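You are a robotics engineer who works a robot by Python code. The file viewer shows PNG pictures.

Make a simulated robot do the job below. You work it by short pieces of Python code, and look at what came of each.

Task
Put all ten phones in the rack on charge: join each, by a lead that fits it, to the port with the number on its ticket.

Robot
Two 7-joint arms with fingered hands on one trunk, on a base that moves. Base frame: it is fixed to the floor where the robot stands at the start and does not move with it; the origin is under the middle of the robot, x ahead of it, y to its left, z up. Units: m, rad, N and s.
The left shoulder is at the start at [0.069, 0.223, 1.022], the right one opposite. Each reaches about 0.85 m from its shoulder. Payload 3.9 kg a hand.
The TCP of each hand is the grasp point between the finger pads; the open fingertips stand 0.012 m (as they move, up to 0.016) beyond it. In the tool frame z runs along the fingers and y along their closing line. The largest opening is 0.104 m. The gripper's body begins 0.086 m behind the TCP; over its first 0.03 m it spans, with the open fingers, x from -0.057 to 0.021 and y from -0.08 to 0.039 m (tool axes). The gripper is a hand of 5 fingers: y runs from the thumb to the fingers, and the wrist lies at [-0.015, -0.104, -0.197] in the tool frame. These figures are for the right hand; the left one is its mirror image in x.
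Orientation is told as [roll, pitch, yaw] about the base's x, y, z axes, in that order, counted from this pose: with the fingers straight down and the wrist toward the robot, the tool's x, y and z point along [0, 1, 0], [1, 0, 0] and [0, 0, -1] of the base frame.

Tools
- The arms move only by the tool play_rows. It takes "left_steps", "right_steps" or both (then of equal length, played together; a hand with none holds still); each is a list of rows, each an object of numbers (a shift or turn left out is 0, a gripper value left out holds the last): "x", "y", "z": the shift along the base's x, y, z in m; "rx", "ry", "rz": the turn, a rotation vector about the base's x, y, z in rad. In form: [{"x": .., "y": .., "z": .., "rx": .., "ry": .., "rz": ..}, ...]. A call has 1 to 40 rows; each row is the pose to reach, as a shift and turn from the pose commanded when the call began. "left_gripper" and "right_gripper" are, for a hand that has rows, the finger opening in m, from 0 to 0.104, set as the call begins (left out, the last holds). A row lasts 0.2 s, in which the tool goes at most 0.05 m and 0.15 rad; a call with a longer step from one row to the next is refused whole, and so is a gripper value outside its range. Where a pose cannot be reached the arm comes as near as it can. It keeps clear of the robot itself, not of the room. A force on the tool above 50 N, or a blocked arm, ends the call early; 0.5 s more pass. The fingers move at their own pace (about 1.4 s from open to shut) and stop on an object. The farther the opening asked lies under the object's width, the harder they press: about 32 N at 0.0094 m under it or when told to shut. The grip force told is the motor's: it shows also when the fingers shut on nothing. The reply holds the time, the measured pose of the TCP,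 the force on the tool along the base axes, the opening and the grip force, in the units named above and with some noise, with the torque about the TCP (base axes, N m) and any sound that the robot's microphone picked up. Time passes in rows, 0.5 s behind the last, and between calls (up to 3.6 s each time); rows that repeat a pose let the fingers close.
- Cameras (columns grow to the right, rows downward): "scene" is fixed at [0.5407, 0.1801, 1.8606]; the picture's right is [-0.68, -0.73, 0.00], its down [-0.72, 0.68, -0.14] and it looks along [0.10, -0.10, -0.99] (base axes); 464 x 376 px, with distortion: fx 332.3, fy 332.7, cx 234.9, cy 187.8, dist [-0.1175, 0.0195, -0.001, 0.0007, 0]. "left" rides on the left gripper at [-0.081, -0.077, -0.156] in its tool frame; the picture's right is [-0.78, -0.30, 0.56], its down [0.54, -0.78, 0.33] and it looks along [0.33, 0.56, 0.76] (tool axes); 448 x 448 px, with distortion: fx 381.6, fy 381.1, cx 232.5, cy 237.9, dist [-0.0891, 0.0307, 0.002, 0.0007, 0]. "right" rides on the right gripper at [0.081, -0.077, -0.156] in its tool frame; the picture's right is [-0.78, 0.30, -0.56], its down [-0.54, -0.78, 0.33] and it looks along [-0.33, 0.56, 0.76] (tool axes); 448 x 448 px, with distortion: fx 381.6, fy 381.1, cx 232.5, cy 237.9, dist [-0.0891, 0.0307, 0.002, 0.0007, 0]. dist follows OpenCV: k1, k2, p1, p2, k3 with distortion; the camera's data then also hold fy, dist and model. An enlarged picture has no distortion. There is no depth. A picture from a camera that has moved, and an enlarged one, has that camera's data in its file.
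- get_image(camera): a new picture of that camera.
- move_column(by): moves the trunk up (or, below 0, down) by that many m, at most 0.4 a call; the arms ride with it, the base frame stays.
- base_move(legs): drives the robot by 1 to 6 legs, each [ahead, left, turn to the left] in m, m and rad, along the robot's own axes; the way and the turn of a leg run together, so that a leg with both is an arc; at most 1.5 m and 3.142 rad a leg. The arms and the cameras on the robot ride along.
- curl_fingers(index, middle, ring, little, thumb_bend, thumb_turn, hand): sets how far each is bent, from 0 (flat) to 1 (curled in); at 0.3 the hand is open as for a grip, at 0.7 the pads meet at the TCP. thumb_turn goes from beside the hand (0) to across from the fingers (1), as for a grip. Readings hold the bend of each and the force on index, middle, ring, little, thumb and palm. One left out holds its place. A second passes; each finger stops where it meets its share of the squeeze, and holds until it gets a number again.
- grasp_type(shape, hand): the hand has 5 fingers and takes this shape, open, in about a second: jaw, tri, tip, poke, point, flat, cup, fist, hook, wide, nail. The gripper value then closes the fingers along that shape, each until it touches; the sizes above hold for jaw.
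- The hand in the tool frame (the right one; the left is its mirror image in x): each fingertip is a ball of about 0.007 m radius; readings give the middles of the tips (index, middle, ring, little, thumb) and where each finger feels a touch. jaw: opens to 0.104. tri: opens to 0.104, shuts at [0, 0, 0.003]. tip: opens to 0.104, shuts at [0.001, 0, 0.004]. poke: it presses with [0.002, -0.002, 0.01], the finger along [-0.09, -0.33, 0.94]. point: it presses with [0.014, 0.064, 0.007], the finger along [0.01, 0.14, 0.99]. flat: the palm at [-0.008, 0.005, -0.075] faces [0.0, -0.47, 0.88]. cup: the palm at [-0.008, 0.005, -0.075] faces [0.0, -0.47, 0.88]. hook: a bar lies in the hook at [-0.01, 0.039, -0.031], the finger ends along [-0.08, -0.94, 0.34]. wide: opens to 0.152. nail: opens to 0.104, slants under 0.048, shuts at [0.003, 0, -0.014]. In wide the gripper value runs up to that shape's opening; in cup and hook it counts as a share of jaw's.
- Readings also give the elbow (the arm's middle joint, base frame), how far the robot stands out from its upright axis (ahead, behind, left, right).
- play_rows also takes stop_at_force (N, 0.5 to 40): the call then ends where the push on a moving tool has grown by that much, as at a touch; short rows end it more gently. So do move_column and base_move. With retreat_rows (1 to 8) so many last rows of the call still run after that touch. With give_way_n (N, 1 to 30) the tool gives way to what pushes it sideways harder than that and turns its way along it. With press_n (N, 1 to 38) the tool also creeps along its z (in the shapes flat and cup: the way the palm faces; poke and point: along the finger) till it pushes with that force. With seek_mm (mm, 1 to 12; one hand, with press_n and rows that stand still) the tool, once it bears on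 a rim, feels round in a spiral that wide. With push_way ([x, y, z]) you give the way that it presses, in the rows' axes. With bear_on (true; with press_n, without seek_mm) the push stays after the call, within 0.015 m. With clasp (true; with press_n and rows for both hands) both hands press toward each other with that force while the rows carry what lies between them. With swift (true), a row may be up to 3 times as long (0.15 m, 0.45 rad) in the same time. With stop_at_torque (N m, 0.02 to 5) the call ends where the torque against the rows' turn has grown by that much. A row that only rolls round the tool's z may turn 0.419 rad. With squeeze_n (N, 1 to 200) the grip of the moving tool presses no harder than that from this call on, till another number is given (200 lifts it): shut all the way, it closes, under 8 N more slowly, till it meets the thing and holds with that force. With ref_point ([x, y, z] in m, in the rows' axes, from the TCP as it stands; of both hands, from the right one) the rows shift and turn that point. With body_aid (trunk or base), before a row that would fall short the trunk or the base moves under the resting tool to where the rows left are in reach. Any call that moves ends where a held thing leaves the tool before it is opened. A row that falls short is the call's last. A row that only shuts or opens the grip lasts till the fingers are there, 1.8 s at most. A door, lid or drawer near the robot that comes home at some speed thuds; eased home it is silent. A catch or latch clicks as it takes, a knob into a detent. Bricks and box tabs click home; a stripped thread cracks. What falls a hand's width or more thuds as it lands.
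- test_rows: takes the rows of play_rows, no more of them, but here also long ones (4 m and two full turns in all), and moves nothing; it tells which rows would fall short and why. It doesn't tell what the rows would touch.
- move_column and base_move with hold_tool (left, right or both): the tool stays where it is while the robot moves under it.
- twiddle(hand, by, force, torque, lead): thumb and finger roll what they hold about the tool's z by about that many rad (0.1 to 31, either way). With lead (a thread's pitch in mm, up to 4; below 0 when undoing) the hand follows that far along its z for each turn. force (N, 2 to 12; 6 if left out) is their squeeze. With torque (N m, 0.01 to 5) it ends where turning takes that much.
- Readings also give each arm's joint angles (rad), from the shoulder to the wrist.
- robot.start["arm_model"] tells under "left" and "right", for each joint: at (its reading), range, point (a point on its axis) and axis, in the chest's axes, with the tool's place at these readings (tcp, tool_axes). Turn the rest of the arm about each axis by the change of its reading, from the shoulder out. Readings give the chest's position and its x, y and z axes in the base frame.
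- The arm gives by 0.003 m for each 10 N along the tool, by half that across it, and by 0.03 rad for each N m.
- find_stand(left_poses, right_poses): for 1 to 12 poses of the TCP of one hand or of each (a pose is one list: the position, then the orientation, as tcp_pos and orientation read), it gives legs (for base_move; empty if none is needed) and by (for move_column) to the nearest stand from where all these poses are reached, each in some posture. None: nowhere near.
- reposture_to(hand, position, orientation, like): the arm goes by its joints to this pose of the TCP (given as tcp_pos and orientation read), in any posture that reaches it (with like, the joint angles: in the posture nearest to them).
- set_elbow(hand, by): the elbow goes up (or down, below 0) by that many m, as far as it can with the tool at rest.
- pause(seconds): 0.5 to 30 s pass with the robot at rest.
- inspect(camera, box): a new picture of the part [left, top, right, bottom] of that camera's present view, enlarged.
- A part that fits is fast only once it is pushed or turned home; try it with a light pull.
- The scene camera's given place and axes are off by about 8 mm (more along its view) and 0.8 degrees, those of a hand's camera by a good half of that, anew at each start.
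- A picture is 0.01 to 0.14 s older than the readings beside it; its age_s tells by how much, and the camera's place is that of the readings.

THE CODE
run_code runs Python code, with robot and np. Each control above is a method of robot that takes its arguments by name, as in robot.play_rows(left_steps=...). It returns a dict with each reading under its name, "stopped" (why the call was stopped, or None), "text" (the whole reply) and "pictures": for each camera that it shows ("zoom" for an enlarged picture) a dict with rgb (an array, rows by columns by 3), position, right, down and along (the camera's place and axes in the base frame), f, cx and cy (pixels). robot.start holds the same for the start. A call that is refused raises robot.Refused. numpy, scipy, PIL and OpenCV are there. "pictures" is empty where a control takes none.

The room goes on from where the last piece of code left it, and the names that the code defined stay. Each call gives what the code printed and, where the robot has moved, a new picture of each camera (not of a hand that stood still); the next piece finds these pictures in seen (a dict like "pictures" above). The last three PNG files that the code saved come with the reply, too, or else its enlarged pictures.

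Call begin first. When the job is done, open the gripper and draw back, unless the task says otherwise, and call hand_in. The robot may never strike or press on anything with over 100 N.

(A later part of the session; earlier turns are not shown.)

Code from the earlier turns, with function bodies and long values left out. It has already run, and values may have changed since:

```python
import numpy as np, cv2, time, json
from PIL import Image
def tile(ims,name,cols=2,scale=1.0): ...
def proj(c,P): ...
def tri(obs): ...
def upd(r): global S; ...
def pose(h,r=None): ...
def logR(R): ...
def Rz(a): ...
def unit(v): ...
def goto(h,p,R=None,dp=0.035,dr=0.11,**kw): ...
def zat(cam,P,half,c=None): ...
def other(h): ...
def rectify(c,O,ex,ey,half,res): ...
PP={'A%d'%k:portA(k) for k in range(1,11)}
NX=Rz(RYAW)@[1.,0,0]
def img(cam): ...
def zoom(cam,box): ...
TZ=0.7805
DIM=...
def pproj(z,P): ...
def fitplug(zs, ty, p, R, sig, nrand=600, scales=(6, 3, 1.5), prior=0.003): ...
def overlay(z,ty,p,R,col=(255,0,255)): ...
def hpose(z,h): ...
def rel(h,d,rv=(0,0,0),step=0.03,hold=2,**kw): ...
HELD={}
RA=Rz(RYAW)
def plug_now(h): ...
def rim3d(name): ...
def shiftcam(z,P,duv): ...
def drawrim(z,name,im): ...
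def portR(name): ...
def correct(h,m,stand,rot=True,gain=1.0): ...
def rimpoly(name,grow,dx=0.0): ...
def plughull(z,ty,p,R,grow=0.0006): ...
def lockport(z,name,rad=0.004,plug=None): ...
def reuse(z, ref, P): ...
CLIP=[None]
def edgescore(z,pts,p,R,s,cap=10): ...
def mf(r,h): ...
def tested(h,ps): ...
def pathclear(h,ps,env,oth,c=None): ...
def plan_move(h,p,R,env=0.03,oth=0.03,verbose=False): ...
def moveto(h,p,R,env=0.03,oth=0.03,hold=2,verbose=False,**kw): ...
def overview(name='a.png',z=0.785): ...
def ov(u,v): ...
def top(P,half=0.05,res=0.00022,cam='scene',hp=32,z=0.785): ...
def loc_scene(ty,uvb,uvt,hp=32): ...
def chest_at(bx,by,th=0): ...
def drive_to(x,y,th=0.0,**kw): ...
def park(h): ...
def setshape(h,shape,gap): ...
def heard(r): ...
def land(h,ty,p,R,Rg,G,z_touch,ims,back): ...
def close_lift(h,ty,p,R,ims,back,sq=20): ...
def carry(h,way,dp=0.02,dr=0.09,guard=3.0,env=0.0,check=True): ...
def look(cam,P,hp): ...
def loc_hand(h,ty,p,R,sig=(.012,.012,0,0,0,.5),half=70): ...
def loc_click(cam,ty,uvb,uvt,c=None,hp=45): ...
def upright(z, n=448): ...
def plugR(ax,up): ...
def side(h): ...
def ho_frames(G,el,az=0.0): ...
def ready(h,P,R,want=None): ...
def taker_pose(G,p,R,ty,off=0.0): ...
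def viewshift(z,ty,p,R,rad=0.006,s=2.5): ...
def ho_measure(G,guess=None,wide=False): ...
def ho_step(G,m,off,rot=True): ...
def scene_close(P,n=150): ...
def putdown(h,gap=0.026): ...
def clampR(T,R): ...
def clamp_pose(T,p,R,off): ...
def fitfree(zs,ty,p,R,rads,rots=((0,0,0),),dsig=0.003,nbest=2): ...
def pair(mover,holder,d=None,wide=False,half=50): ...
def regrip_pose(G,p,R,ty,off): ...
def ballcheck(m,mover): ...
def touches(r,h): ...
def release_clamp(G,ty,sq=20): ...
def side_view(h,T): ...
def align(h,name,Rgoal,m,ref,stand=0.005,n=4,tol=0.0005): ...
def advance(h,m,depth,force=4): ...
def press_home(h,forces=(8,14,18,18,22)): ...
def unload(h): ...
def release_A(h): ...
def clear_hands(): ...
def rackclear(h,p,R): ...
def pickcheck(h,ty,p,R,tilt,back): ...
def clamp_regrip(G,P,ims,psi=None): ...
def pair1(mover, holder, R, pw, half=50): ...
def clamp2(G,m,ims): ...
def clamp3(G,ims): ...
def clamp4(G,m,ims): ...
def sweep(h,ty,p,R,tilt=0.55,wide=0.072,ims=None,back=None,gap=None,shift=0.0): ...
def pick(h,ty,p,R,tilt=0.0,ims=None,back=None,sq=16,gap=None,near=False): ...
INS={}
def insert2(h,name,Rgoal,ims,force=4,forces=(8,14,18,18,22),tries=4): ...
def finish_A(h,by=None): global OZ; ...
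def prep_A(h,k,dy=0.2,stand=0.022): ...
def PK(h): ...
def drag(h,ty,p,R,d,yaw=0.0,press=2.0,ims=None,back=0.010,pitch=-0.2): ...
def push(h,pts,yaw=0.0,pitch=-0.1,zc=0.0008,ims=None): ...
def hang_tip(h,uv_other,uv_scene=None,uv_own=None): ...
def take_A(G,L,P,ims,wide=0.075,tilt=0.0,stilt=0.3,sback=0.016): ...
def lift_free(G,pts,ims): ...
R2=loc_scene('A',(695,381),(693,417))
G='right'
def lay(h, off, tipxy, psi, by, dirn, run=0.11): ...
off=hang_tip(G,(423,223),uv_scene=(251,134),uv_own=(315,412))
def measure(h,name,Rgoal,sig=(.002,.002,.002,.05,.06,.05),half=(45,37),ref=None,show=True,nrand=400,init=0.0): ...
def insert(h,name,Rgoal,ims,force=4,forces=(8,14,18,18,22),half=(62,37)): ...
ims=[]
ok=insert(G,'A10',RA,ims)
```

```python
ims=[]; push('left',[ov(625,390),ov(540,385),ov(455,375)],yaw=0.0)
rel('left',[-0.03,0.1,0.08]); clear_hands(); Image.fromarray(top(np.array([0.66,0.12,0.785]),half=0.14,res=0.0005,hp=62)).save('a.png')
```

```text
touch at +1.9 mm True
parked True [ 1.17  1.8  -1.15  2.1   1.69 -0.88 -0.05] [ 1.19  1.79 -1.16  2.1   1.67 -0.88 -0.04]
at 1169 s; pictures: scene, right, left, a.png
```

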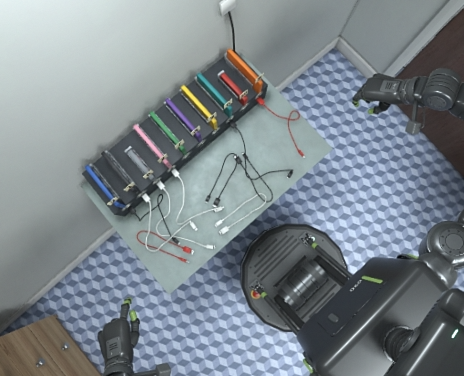

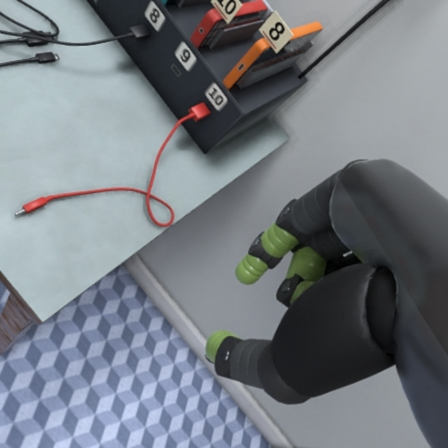

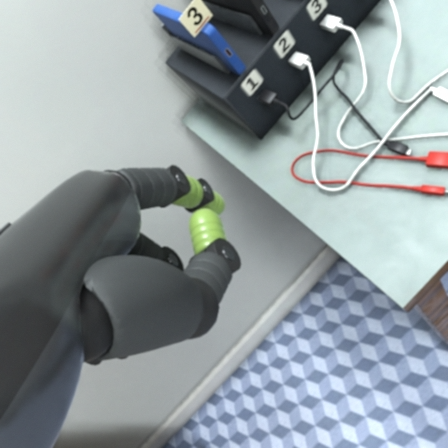

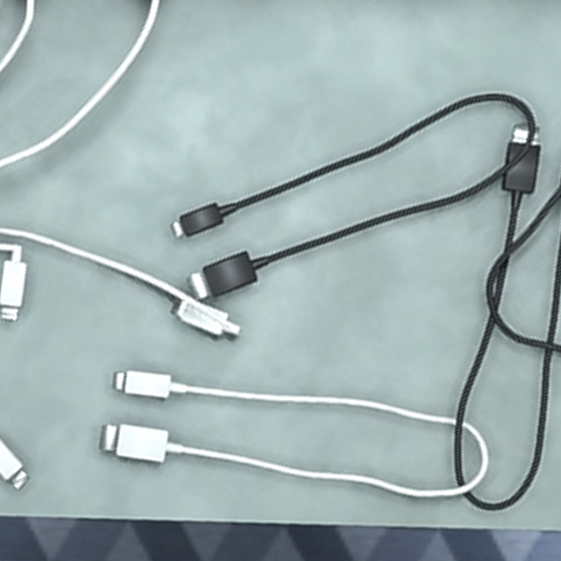

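```python
def tv(C,u,v,half=0.14,res=0.0005): return np.array([C[0]+half-v*res,C[1]+half-u*res,0.7845])
def loc_at(ty,a,b,hp=32):
    ax=unit(b-a); R=Rz(np.arctan2(ax[1],ax[0])); p=a+ax*DIM[ty][0]/2; p[2]=TZ+DIM[ty][2]/2
    z=zat('scene',p-0.008*ax,hp); p,R,sc=fitplug([z],ty,p,R,[.003,.003,0,0,0,.15],scales=(4,2,1.2))
    print(ty,p,'psi %.0f'%np.degrees(np.arctan2(R[1,0],R[0,0])),'fit %.2f'%sc); return p,R
C=(0.66,0.12); K3=loc_at('A',tv(C,229,274),tv(C,192,287)); G='right'; ims=[]
drive_to(0.2,0.17)
ok=take_A(G,K3,[0.68,0.10,0.92],ims,sback=0.02,wide=0.08); print(ok)
if ok: ok=lift_free(G,[[0.70,0.08,1.05],[0.70,0.06,1.17]],ims)
tile(ims,'a.png',5,0.4)
```

```text
A [0.6586 0.1565 0.7845] psi 110 fit 0.72
base [0.2007, 0.17, -0.006]
  land: fit 0.44 corr [-0.5 -1. ] dyaw -0.7 height 18.0
  touch at -0.9 mm True
  land: fit 0.34 corr [ 5.1 -0.8] dyaw 4.6 height 16.4
  touch at -1.9 mm True
  gap 0.0113 -> 0.0096 grip 15.8 [13.5, 0.1, 0.0, 0.0, 13.6, 0.1]
  in hand [ 0.3 -2.4 -2. ] [ 1.2  2.3 -4.1] fit 0.52
carry err 0.0000 m 0.52 env 0.018 arm 0.166 body 0.182 oth 0.362 n 10 q [ 1.14  0.62 -1.27  1.99  0.63 -1.47  1.21]
  F [-0.  -0.4  0.1] gap 0.0101 grip 15.9 [ 1.129  0.623 -1.237  2.005  0.625 -1.478  1.19 ] []
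  fit 0.54 views differ [-0.3 -2.8 -2.7] rot [-1.9 -0.3  1.4] left tips in plug frame [32.8 -4.1 -1.6]
  own view 0.51 left tips [-3.4 -1.3  0.8]
  clamp 7.9 0.0054 (array([-0.0016,  0.0039,  0.004 ]), array([-0.0004, -0.0045,  0.0018])) [-0.1 -0.5 -0.1]
  fit 0.45 views differ [-0.2  0.9  2.9] rot [-1.2  2.4  0.8] right tips in plug frame [-27.7   0.9  21.8]
  fit 0.47 views differ [-0.9  0.7  3. ] rot [ 1.4 -0.4  0.1] right tips in plug frame [-15.9   0.   -1.4]
  regrip 10.2 0.0126 (array([0.0004, 0.0063, 0.0044]), array([-0.0001, -0.0099,  0.0032])) [-0.1  0.1  0. ]
  grip 20.1 0.01 [[0.0016, 0.0071, 0.0045], None, None, None, [0.0012, -0.0092, 0.0022]]
  fit 0.55 views differ [-0.4  0.7  1.9] rot [-3.4 -5.3  6. ] left tips in plug frame [42.1 -0.9 -6.3]
  in hand [-0.5  0.4 -0.5] [-3.7 -5.1  6.2]
True
carry err 0.0000 m 0.47 env 0.084 arm 0.226 body 0.220 oth 0.240 n 14 q [ 1.46  0.85 -0.88  1.92  1.32 -1.36  1.33]
  F [ 0.  -0.  -0.4] gap 0.0085 grip 20.0 [ 1.403  0.82  -0.799  1.923  1.292 -1.414  1.309] []
at 1256 s; pictures: scene, right, left, a.png
```

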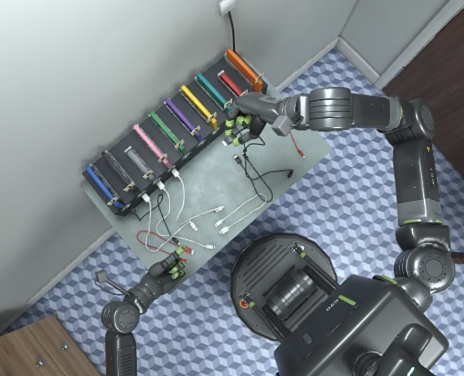

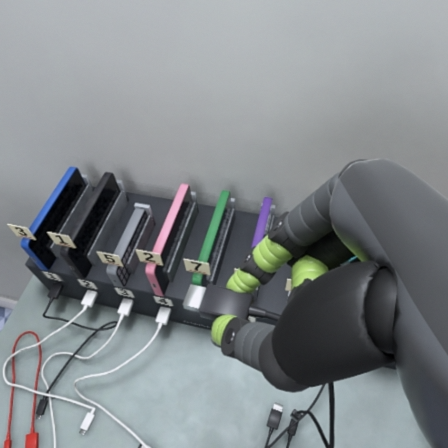

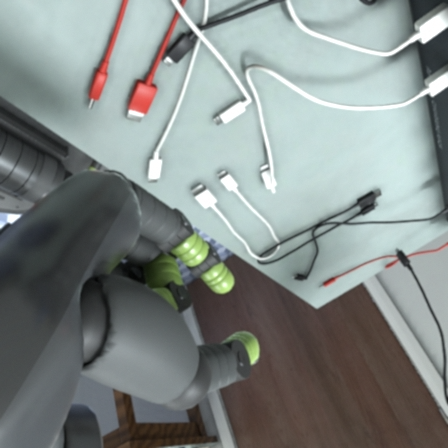

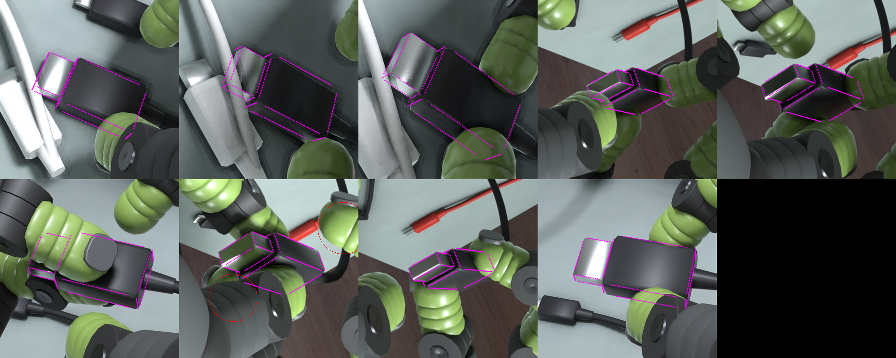

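```python
import inspect as _i
print(pose('right'),pose('left'))
```

```text
(array([0.701 , 0.0391, 1.1735]), array([[ 0.0945,  0.9948,  0.0388],
       [ 0.793 , -0.0988,  0.6011],
       [ 0.6018, -0.026 , -0.7982]])) (array([0.6139, 0.3056, 0.9687]), array([[-0.9988,  0.0394,  0.0293],
       [-0.0291,  0.0057, -0.9996],
       [-0.0395, -0.9992, -0.0046]]))
at 1256 s; pictures: none, as the robot has not moved
```

```python
tile([img('left'),img('scene'),img('right')],'a.png',3,1)
```

```text
at 1256 s; pictures: a.png
```

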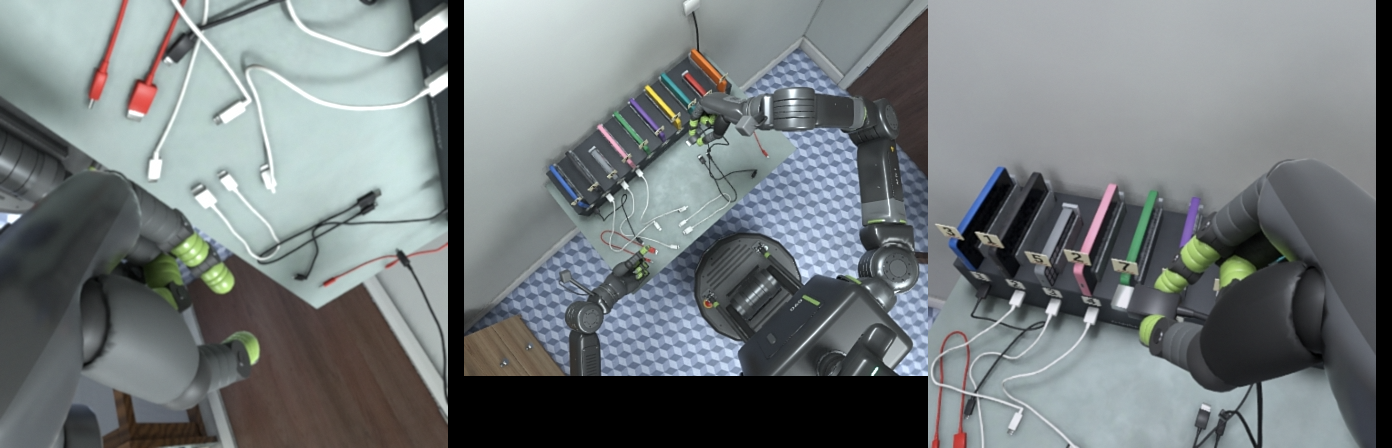

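```python
off=hang_tip('right',(399,251),(243,152),None)
p,R=plug_now('right'); print(p,np.degrees(np.arctan2(R[1,0],R[0,0])))
Ptip=p+Rz(np.arctan2(R[1,0],R[0,0]))@off
tile([zat('left',Ptip,50),zat('scene',Ptip,40)],'a.png',2,1)
print(proj(img('right'),Ptip))
```

```text
tip [ 0.7115 -0.0161  0.8608] [0.0012, 0.0012] offset [-0.0755 -0.0098 -0.3093]
[0.7017 0.0594 1.17  ] 90.0301416025732
[291.8546 416.4334]
at 1256 s; pictures: a.png
```

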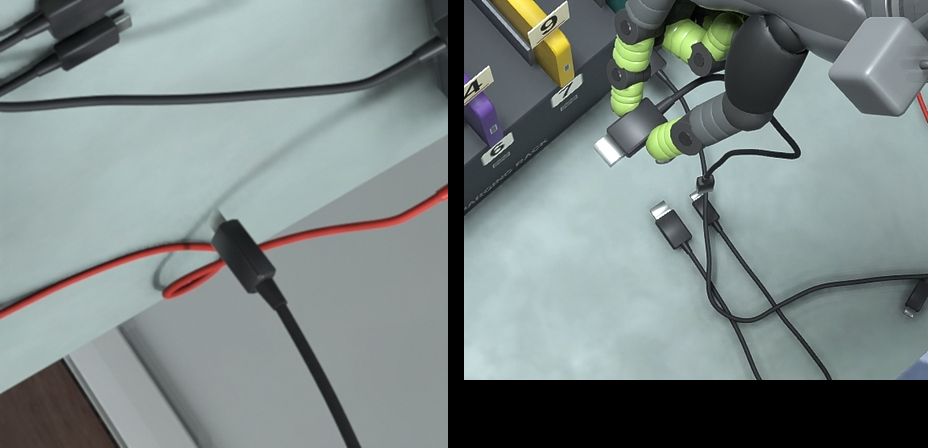

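```python
G='right'
ok=lay(G,off,[0.635,-0.12],0.9,0.08,[1,0]); print(ok)
if ok:
    ok=prep_A(G,9); print(ok)
```

```text
carry err 0.0000 m 0.35 env 0.218 arm 0.317 body 0.144 oth 0.331 n 8 q [ 1.83  0.82 -1.31  2.12  1.08 -1.66  2.2 ]
  F [-0.1  0.2 -0.2] gap 0.0084 grip 19.7 [ 1.587  0.756 -1.009  2.129  0.97  -1.831  2.103] []
base [0.1431, 0.077, 0.002]
carry err 0.0001 m 0.30 env 0.226 arm 0.407 body 0.142 oth 0.301 n 5 q [ 1.75  0.86 -1.42  2.2   0.95 -1.58  2.3 ]
  F [-0.2 -0.3 -0.1] gap 0.0084 grip 20.1 [ 1.511  0.81  -1.129  2.199  0.869 -1.723  2.182] []
carry err 0.0000 m 0.34 env 0.067 arm 0.267 body 0.153 oth 0.300 n 28 q [ 1.3   0.72 -1.24  1.87  0.59 -1.4   2.09]
  F [-0.3  0.3 -0.5] gap 0.0086 grip 19.9 [ 1.325  0.744 -1.274  1.897  0.606 -1.396  2.114] []
True
carry err 0.0002 m 0.23 env 0.050 arm 0.124 body 0.103 oth 0.186 n 15 q [ 0.73  0.02 -0.56  1.2  -0.5  -1.69  2.3 ]
  F [-0.1  0.  -0.6] gap 0.0086 grip 19.0 [ 1.086  0.286 -1.309  1.206  0.248 -1.749  2.765] []
view left [0.729 0.262 0.931] -3.1 (375, 300) err 0.0001 m 0.41 env 0.059 arm 0.184 body 0.241 oth 0.076 n 7 q [ 1.22  0.58 -1.52  1.36  2.15 -0.68  2.59]
True
at 1280 s; pictures: scene, right, left
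```

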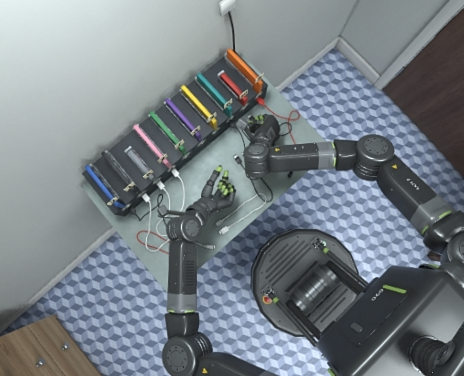

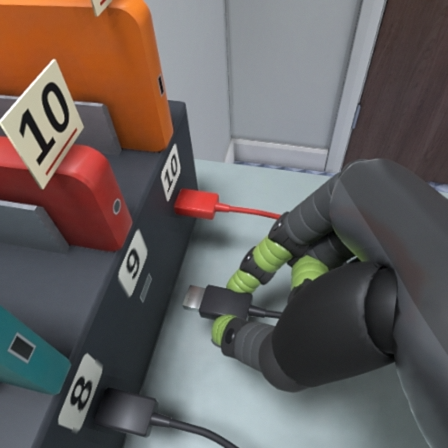

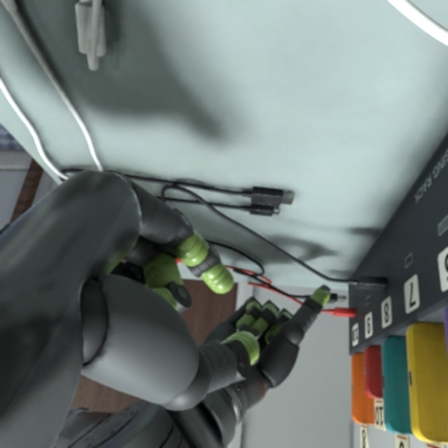

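```python
ims=[]; ok=insert(G,'A9',RA,ims); print(ok); tile(ims,'a.png',2 if len(ims)<5 else 3,1)
```

```text
lock 0.84 0.59 fit 0.43 tip-port [-22.8   0.8   0.3] ang [ 0.5  0.9 -2.4]
lock 0.70 0.99 fit 0.36 tip-port [-4.1 -1.1 -0.2] ang [-0.1  0.3 -0.3]
lock 0.72 1.00 fit 0.37 tip-port [-4.6 -1.2 -0.7] ang [ 0.3  0.4 -0.1]
lock 0.74 1.00 fit 0.39 tip-port [-5.1  0.5  0.2] ang [ 0.2  0.2 -0.1]
  advance stopped in row 11 (r [-0.8  0.5 -0.1] []
lock 0.22 0.98 fit 0.34 tip-port [ 1.9 -0.9 -0.2] ang [-0.1 -0.7 -0.1]
  press 8 [ -23.6 -242.5  834. ] [-5.5  0.1 -0.1] 0.0085 []
  press 14 [ -18.5 -241.   835. ] [-10.1  -0.3   0.1] 0.0085 ['heard: snap']
lock 0.15 0.96 fit 0.31 tip-port [ 7.8 -0.3 -0.6] ang [ 1.1 -0.5 -3. ]
True
at 1291 s; pictures: scene, right, a.png
```

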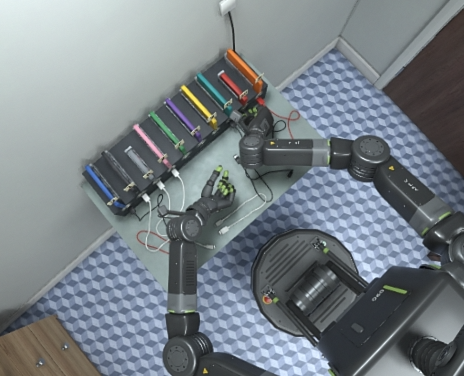

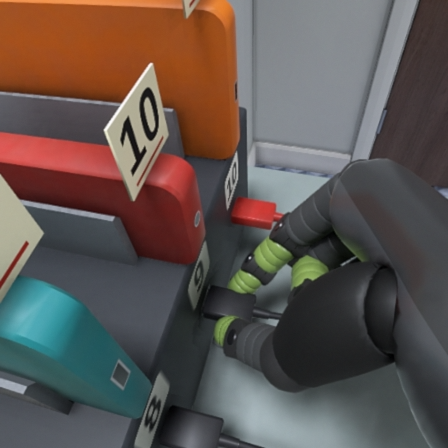

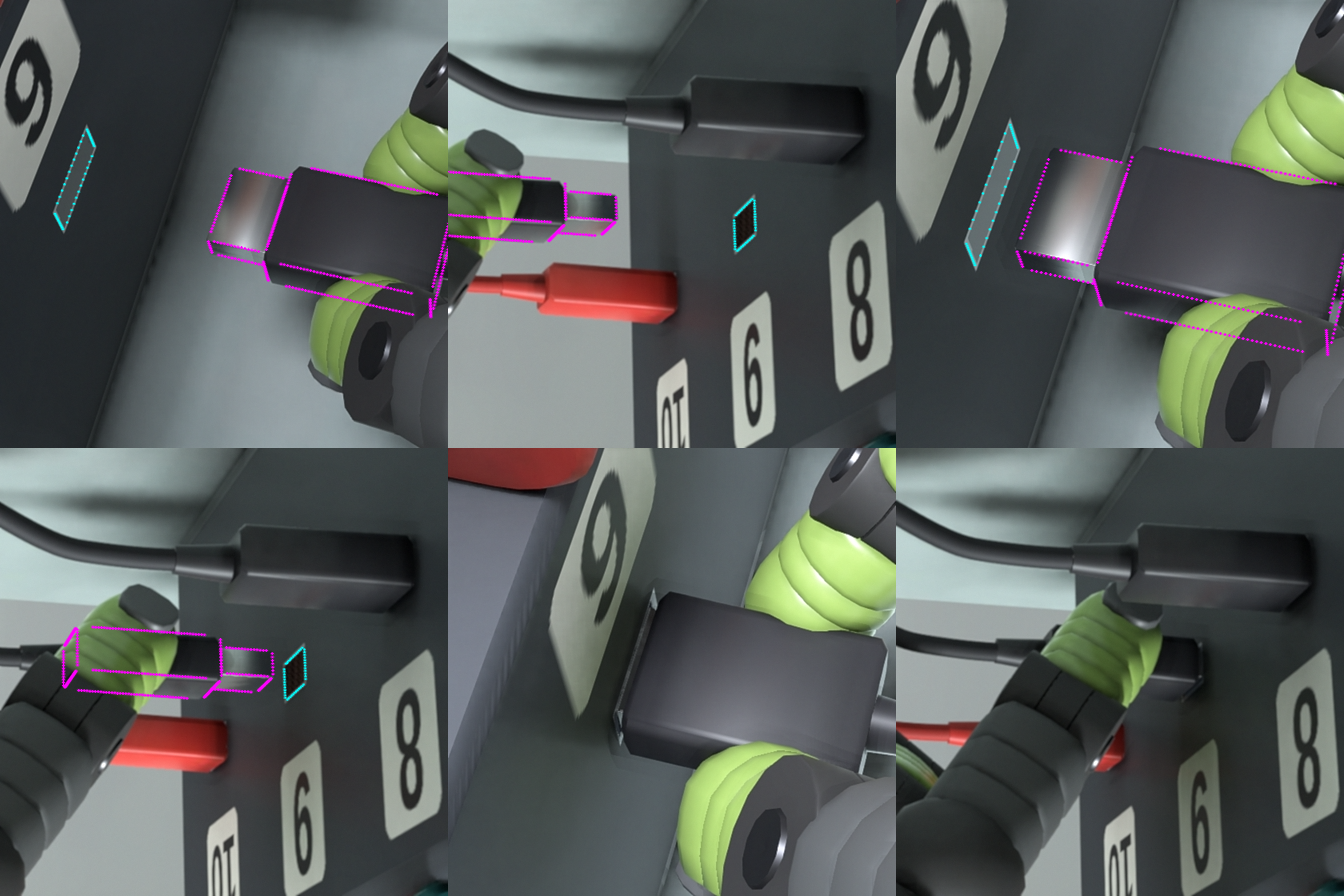

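```python
finish_A(G,0.12)
```

```text
seat [-11.2  -0.1  -0.1] []
  released at [-2.6  0.5 -2.2] []
parked True [ 1.21  1.78 -1.17  2.09  1.66 -0.9  -0.03] [ 1.41  1.77 -1.32  2.09  1.66 -0.94 -0.04]
base [0.1985, 0.1197, -0.007]
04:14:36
at 1313 s; pictures: scene, right, left, a.png
```

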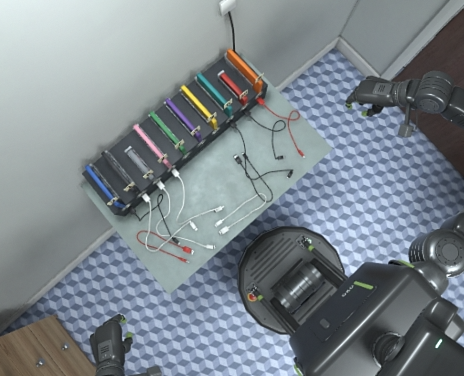

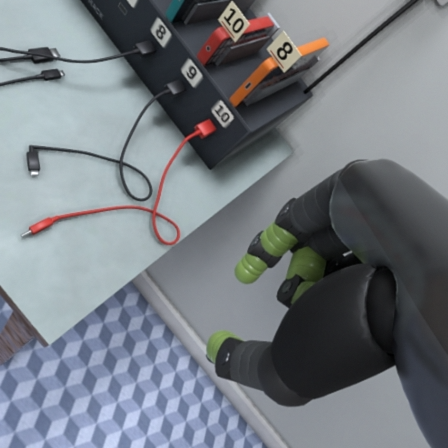

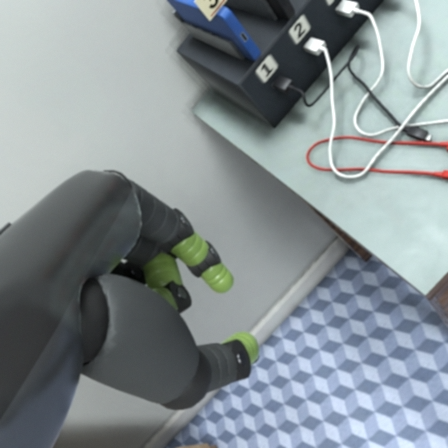

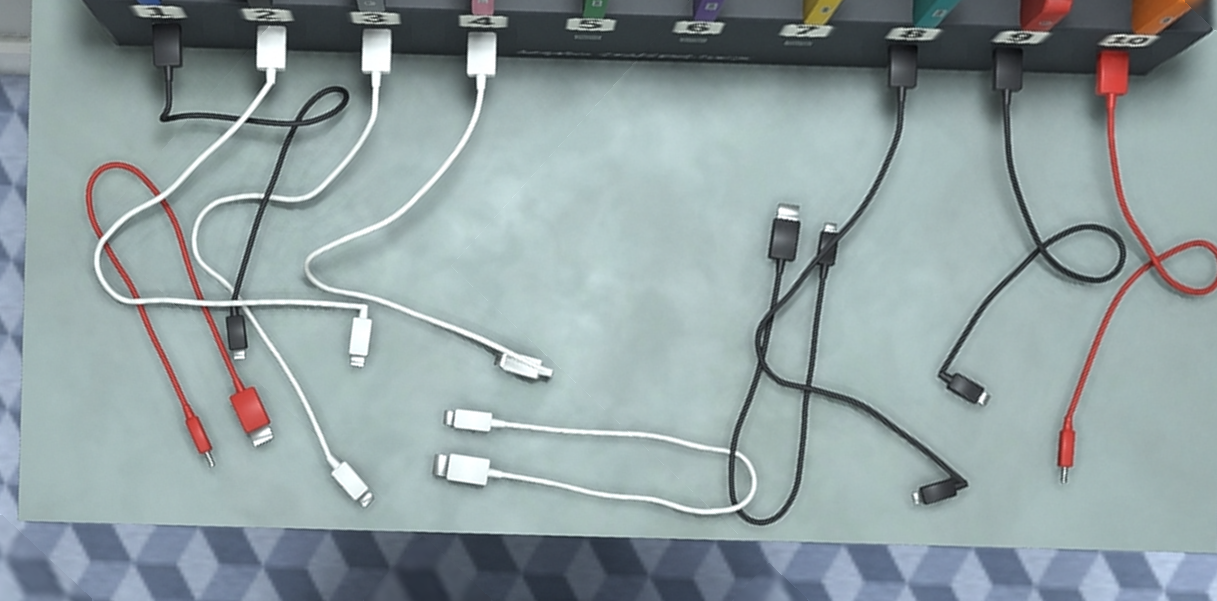

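```python
C=ov(745,490); a=top(C,0.05,0.00022); b=top(ov(790,330),0.05,0.00022)
tile([a,b],'a.png',2,1)
LW=loc_scene('A',(488,470),(434,466)); LK=loc_scene('A',(782,260),(788,205))
```

```text
A [0.578  0.1928 0.7845] psi 87 fit 0.52
A [0.7202 0.0003 0.7845] psi -2 fit 0.53
at 1313 s; pictures: a.png
```

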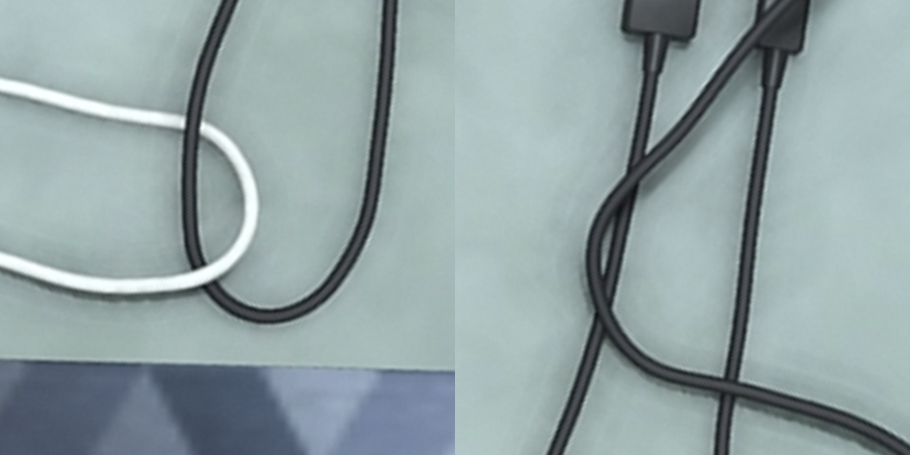

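```python
drive_to(0.17,0.22)
ims=[]; G='right'
ok=take_A(G,LW,[0.66,0.17,0.92],ims); print(ok); tile(ims,'a.png',4,0.75)
```

```text
base [0.168, 0.2225, -0.009]
  land: fit 0.35 corr [1.5 3.1] dyaw -5.7 height 19.9
  touch at +0.4 mm True
  land: fit 0.70 corr [-0.5  6. ] dyaw 0.4 height 14.9
  touch at -1.5 mm True
  gap 0.0119 -> 0.0088 grip 15.9 [14.4, 0.0, 0.1, 0.0, 14.3, 0.0]
  in hand [1.8 2.4 1. ] [ 3.4 -4.2  8.6] fit 0.56
carry err 0.0000 m 0.35 env 0.018 arm 0.170 body 0.139 oth 0.319 n 10 q [ 1.47  0.47 -1.66  1.91  0.69 -1.56  1.63]
  F [ 0.  -0.3 -0. ] gap 0.0094 grip 15.7 [ 1.267  0.478 -1.417  1.92   0.562 -1.677  1.463] []
  fit 0.51 views differ [3.3 6.  2. ] rot [ 1.6  0.5 -9.8] left tips in plug frame [24.8  9.8 -2.4]
  own view 0.50 left tips [-5.1  0.9 -0.7]
  clamp 8.1 0.0033 (array([-0.0012,  0.0048,  0.0035]), array([-0.0002, -0.0029,  0.0025])) [-0.  -0.1  0.4]
  fit 0.34 views differ [ 0.6 -0.6 -6.6] rot [-2.1  0.3  0.4] right tips in plug frame [-22.6   1.4  28.8]
  fit 0.49 views differ [-2.7 -3.6  0.9] rot [-2.   0.6  1.2] right tips in plug frame [-13.8  -2.3  -6.8]
  fit 0.49 views differ [-2.  -1.1  0.4] rot [0.4 0.3 0.2] right tips in plug frame [-17.4  -0.5   0.4]
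  regrip 10.3 0.0112 (array([0.    , 0.0075, 0.0042]), array([-0.0003, -0.009 ,  0.003 ])) [-0.4 -0.   0.1]
  grip 19.6 0.01 [[0.0008, 0.0083, 0.004], None, None, None, [-0.0002, -0.008, 0.0032]]
  fit 0.51 views differ [-0.3 -1.1  2.2] rot [ 0.6 -0.3  2.6] left tips in plug frame [49.5 -3.   1.4]
  in hand [ 0.3 -1.  -1.3] [ 0.6 -0.3  2.6]
True
at 1381 s; pictures: scene, right, left, a.png
```

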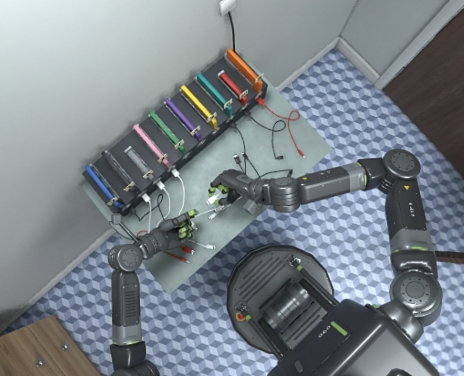

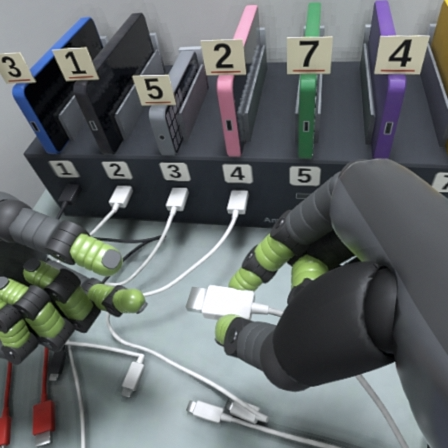

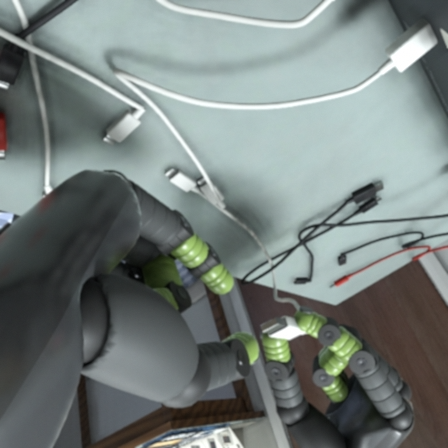

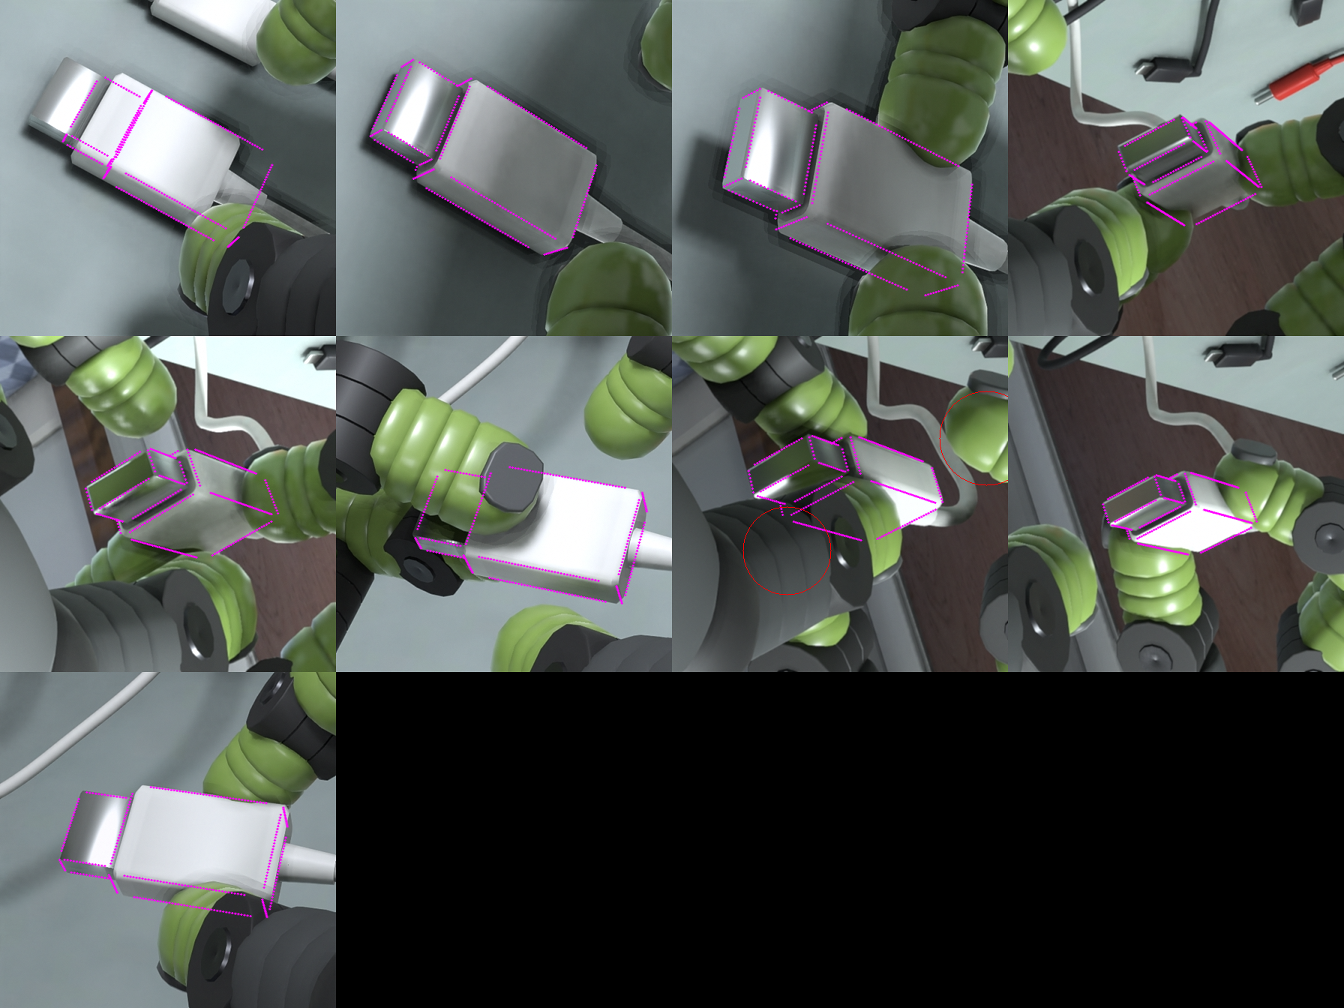

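```python
ims=[]; ok=lift_free(G,[[0.65,0.15,1.02],[0.67,0.15,1.17]],ims); print(ok)
```

```text
carry err 0.0000 m 0.41 env 0.110 arm 0.232 body 0.204 oth 0.240 n 14 q [ 1.47  0.83 -0.95  1.94  1.32 -1.21  1.42]
  F [ 0.   0.1 -0.4] gap 0.01 grip 20.1 [ 1.464  0.84  -0.939  1.951  1.316 -1.22   1.417] []
True
at 1398 s; pictures: scene, right, left
```

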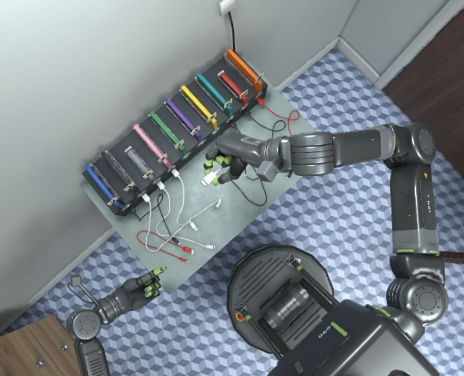

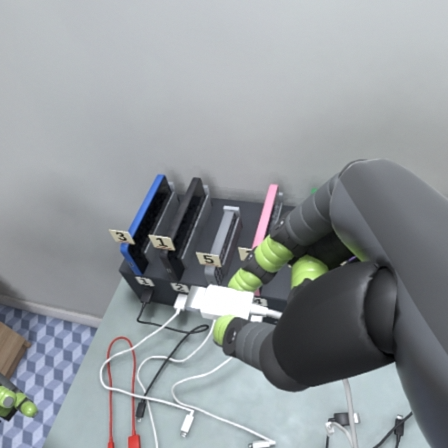

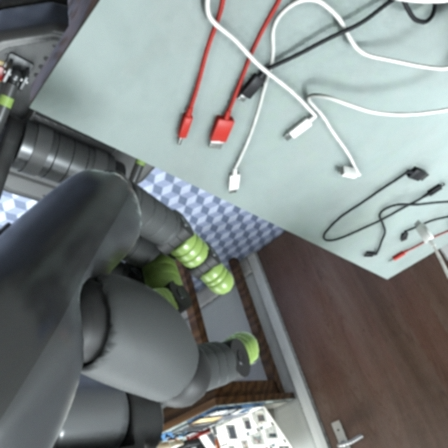

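```python
off=hang_tip('right',(418,223),None,(329,424))
p,R=plug_now('right'); Ptip=p+Rz(np.arctan2(R[1,0],R[0,0]))@off
tile([zat('left',Ptip,50),zat('right',Ptip,40),zat('scene',[0.68,0.05,0.785],60)],'a.png',3,1)
```

```text
tip [0.6796 0.068  0.8514] [0.0038, 0.0038] offset [-0.0814 -0.0111 -0.3188]
at 1398 s; pictures: a.png
```

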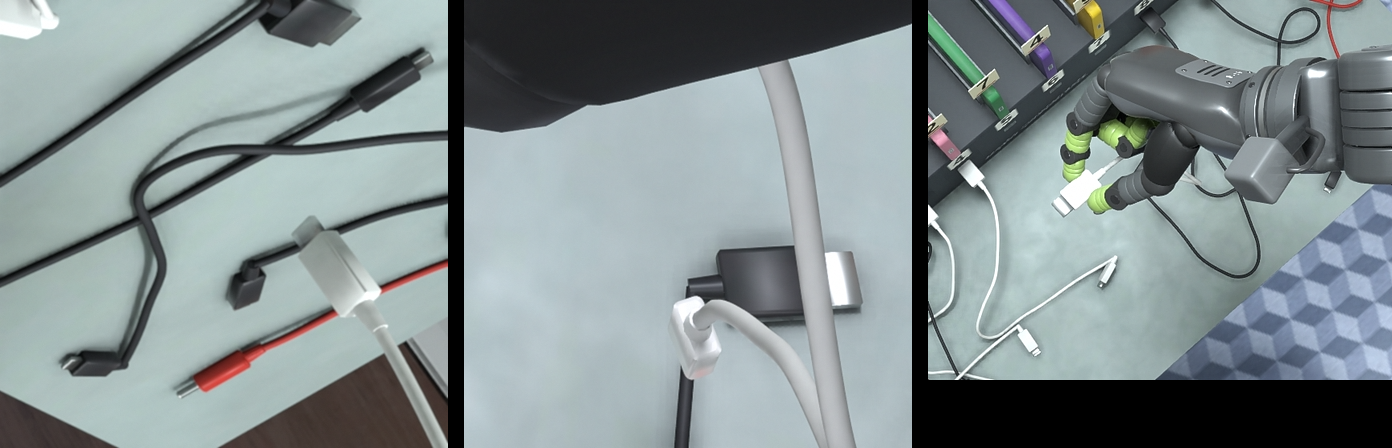

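```python
c=img('right'); cl=img('left'); cs=img('scene')
C=np.array([0.68,0.08,0.785])
tile([rectify(k,C,[0,-1.,0],[-1.,0,0],0.16,0.0007) for k in (c,cl,cs)],'a.png',3,1)
```

```text
at 1398 s; pictures: a.png
```

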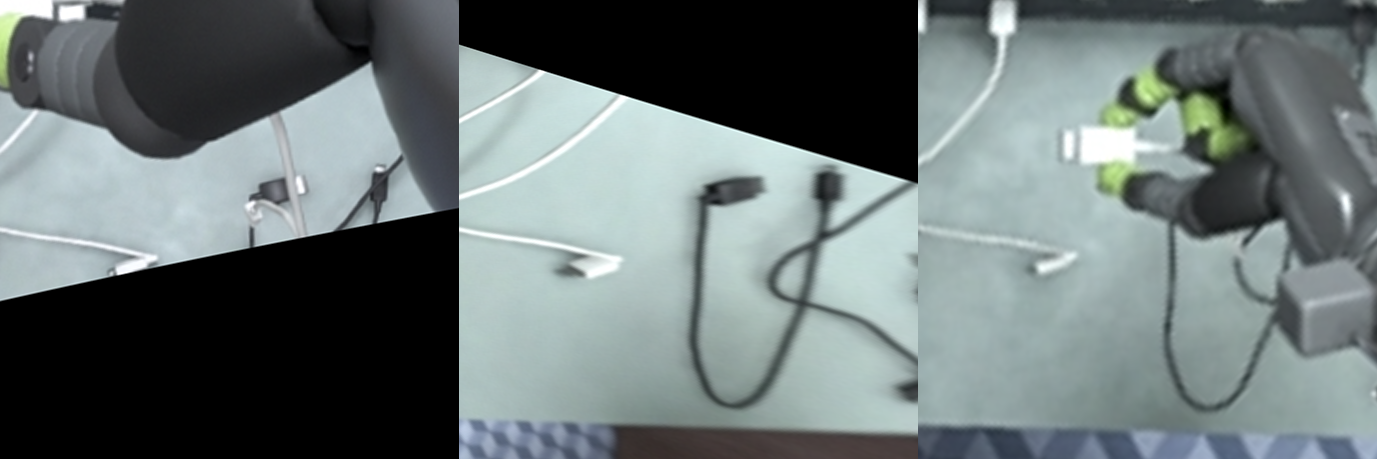

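```python
G='right'
ok=lay(G,off,[0.59,0.11],0.45,0.26,[1,0.12],run=0.15); print(ok)
```

```text
carry err 0.0002 m 0.07 env 0.246 arm 0.331 body 0.096 oth 0.309 n 13 q [ 2.14  0.55 -1.67  2.15  1.17 -1.85  2.93]
  F [-0.2  0.2 -0.5] gap 0.0091 grip 19.9 [ 1.939  0.559 -1.449  2.159  1.054 -2.018  2.838] []
base [0.1441, 0.2602, -0.003]
carry err 0.0007 m 0.05 env 0.264 arm 0.425 body 0.097 oth 0.285 n 4 q [ 1.92  0.56 -1.6   2.21  1.   -1.94  2.95]
  F [-0.3 -0.3 -0.5] gap 0.0091 grip 19.7 [ 1.904  0.559 -1.59   2.218  0.995 -1.95   2.953] []
carry err 0.0002 m 0.05 env 0.068 arm 0.258 body 0.108 oth 0.214 n 32 q [ 1.33  0.43 -1.37  1.81  0.39 -1.81  2.6 ]
  F [ 0.1  0.3 -0.1] gap 0.0091 grip 20.0 [ 1.639  0.436 -1.731  1.826  0.644 -1.679  2.873] []
True
at 1417 s; pictures: scene, right, left
```

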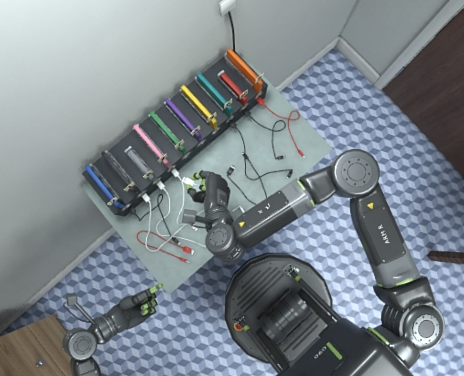

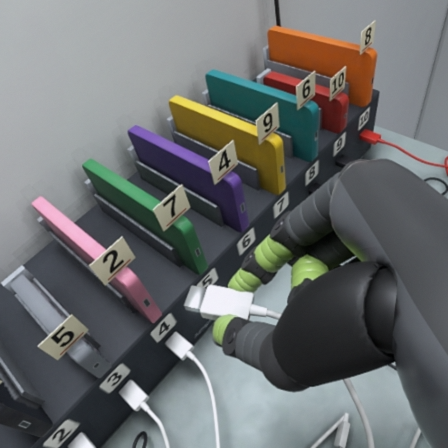

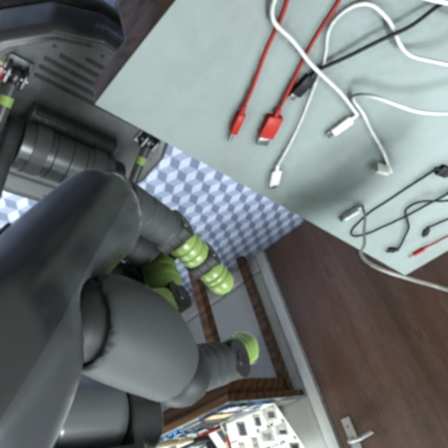

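```python
print(plug_now(G)[0])
r=carry(G,[([0.755,0.15,0.92],Rz(0.3)),([0.76,0.14,0.86],Rz(0.15))],guard=None,dp=0.008)
ok=r is not None and prep_A(G,6); print(ok)
if ok:
    ims=[]; ok=insert(G,'A6',RA,ims); print(ok); tile(ims,'a.png',2 if len(ims)<5 else 3,0.8)
```

```text
[0.7383 0.1739 0.9988]
carry err 0.0002 m 0.18 env 0.080 arm 0.124 body 0.046 oth 0.150 n 19 q [ 0.56 -0.09 -0.52  1.46 -0.7  -1.59  2.14]
  F [ 0.2 -0.  -0.2] gap 0.0091 grip 19.9 [ 1.121  0.304 -1.454  1.475  0.202 -1.778  2.855] []
carry err 0.0001 m 0.21 env 0.051 arm 0.111 body 0.078 oth 0.260 n 8 q [ 0.65 -0.01 -0.49  1.25 -0.65 -1.56  2.31]
  F [ 0.2  0.2 -0.1] gap 0.009 grip 19.8 [ 0.99   0.288 -1.225  1.244  0.047 -1.705  2.787] []
view left [0.727 0.503 0.951] -2.4 (315, 170) err 0.0000 m 0.57 env 0.072 arm 0.143 body 0.213 oth 0.109 n 7 q [ 0.7   0.6  -0.8   1.36  2.12 -0.82  1.59]
True
lock 0.81 0.85 fit 0.47 tip-port [-22.5   3.3   1.3] ang [ 0.1 -7.4 -0.9]
lock 0.75 0.99 fit 0.38 tip-port [-5.8 -0.5  0. ] ang [-0.2  1.7 -1.4]
  advance stopped in row 11 (r [-3.2  0.2 -1. ] []
lock 0.17 0.98 fit 0.38 tip-port [ 3.  -1.9 -0.3] ang [-0.7  5.9 -0.7]
  press 8 [-23.2 -61.  837.5] [-6.6 -0.3 -0.1] 0.009 []
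  press 14 [-17.7 -59.9 836.7] [-9.8 -0.7  0.1] 0.009 []
  press 18 [-12.8 -59.8 834.3] [-13.5  -0.4  -1.2] 0.009 ['heard: snap']
lock 0.08 0.89 fit 0.24 tip-port [ 9.7 -1.  -0.9] ang [0.7 1.5 0.1]
True
at 1438 s; pictures: scene, right, left, a.png
```

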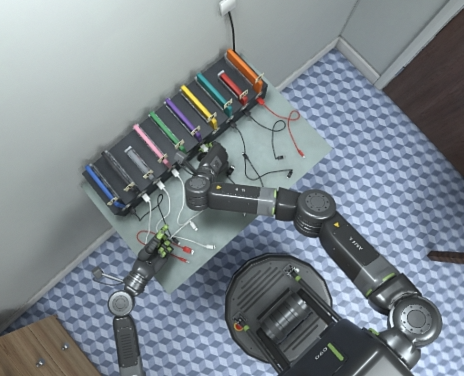

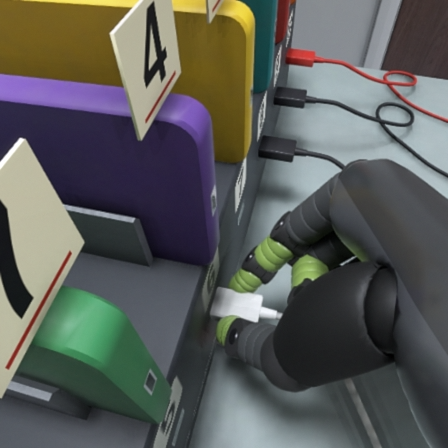

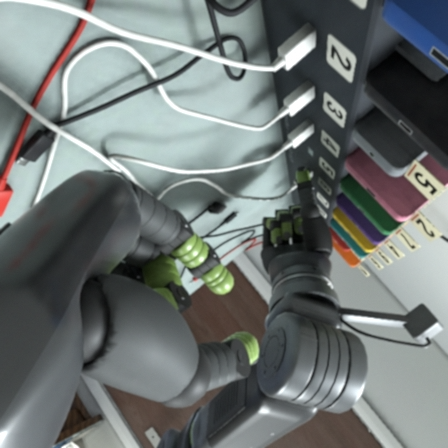

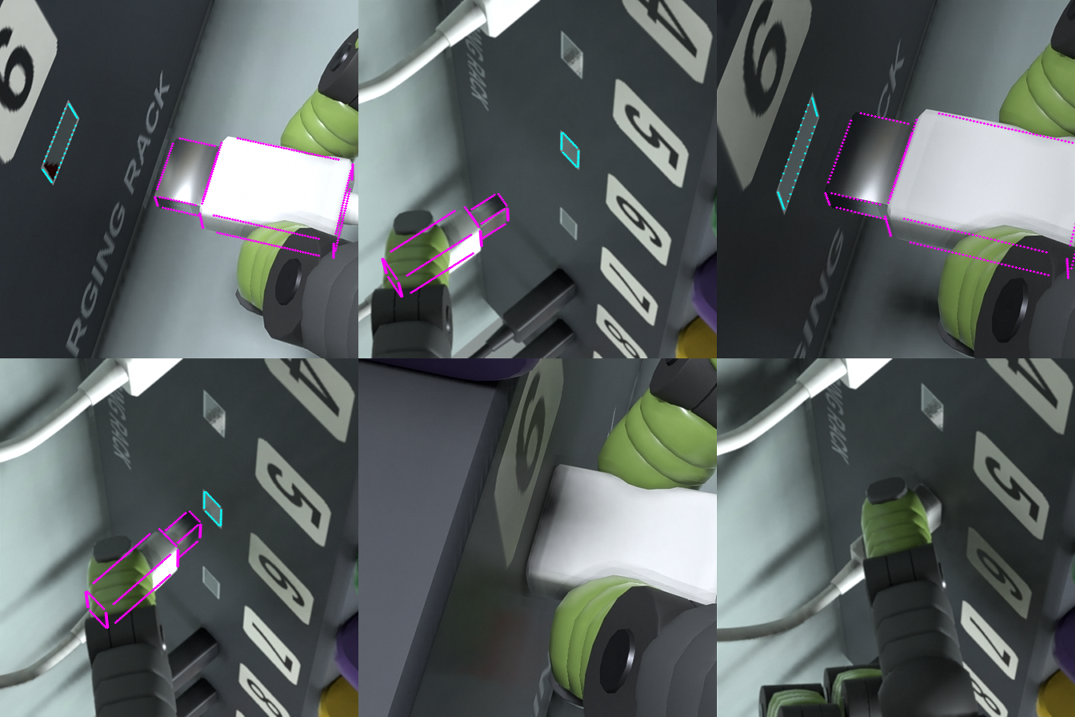

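```python
release_A(G); rel(G,[-0.04,0,0.04]); clear_hands(); drive_to(0.2,0.05); im,OZ=overview()
```

```text
released at [-2.2 -1.1 -4. ] []
parked True [ 0.98  1.84 -0.98  2.1   1.72 -0.82 -0.04] [ 1.09  1.78 -1.08  2.09  1.68 -0.86 -0.04]
base [0.1986, 0.0479, -0.001]
at 1460 s; pictures: scene, right, left, a.png
```

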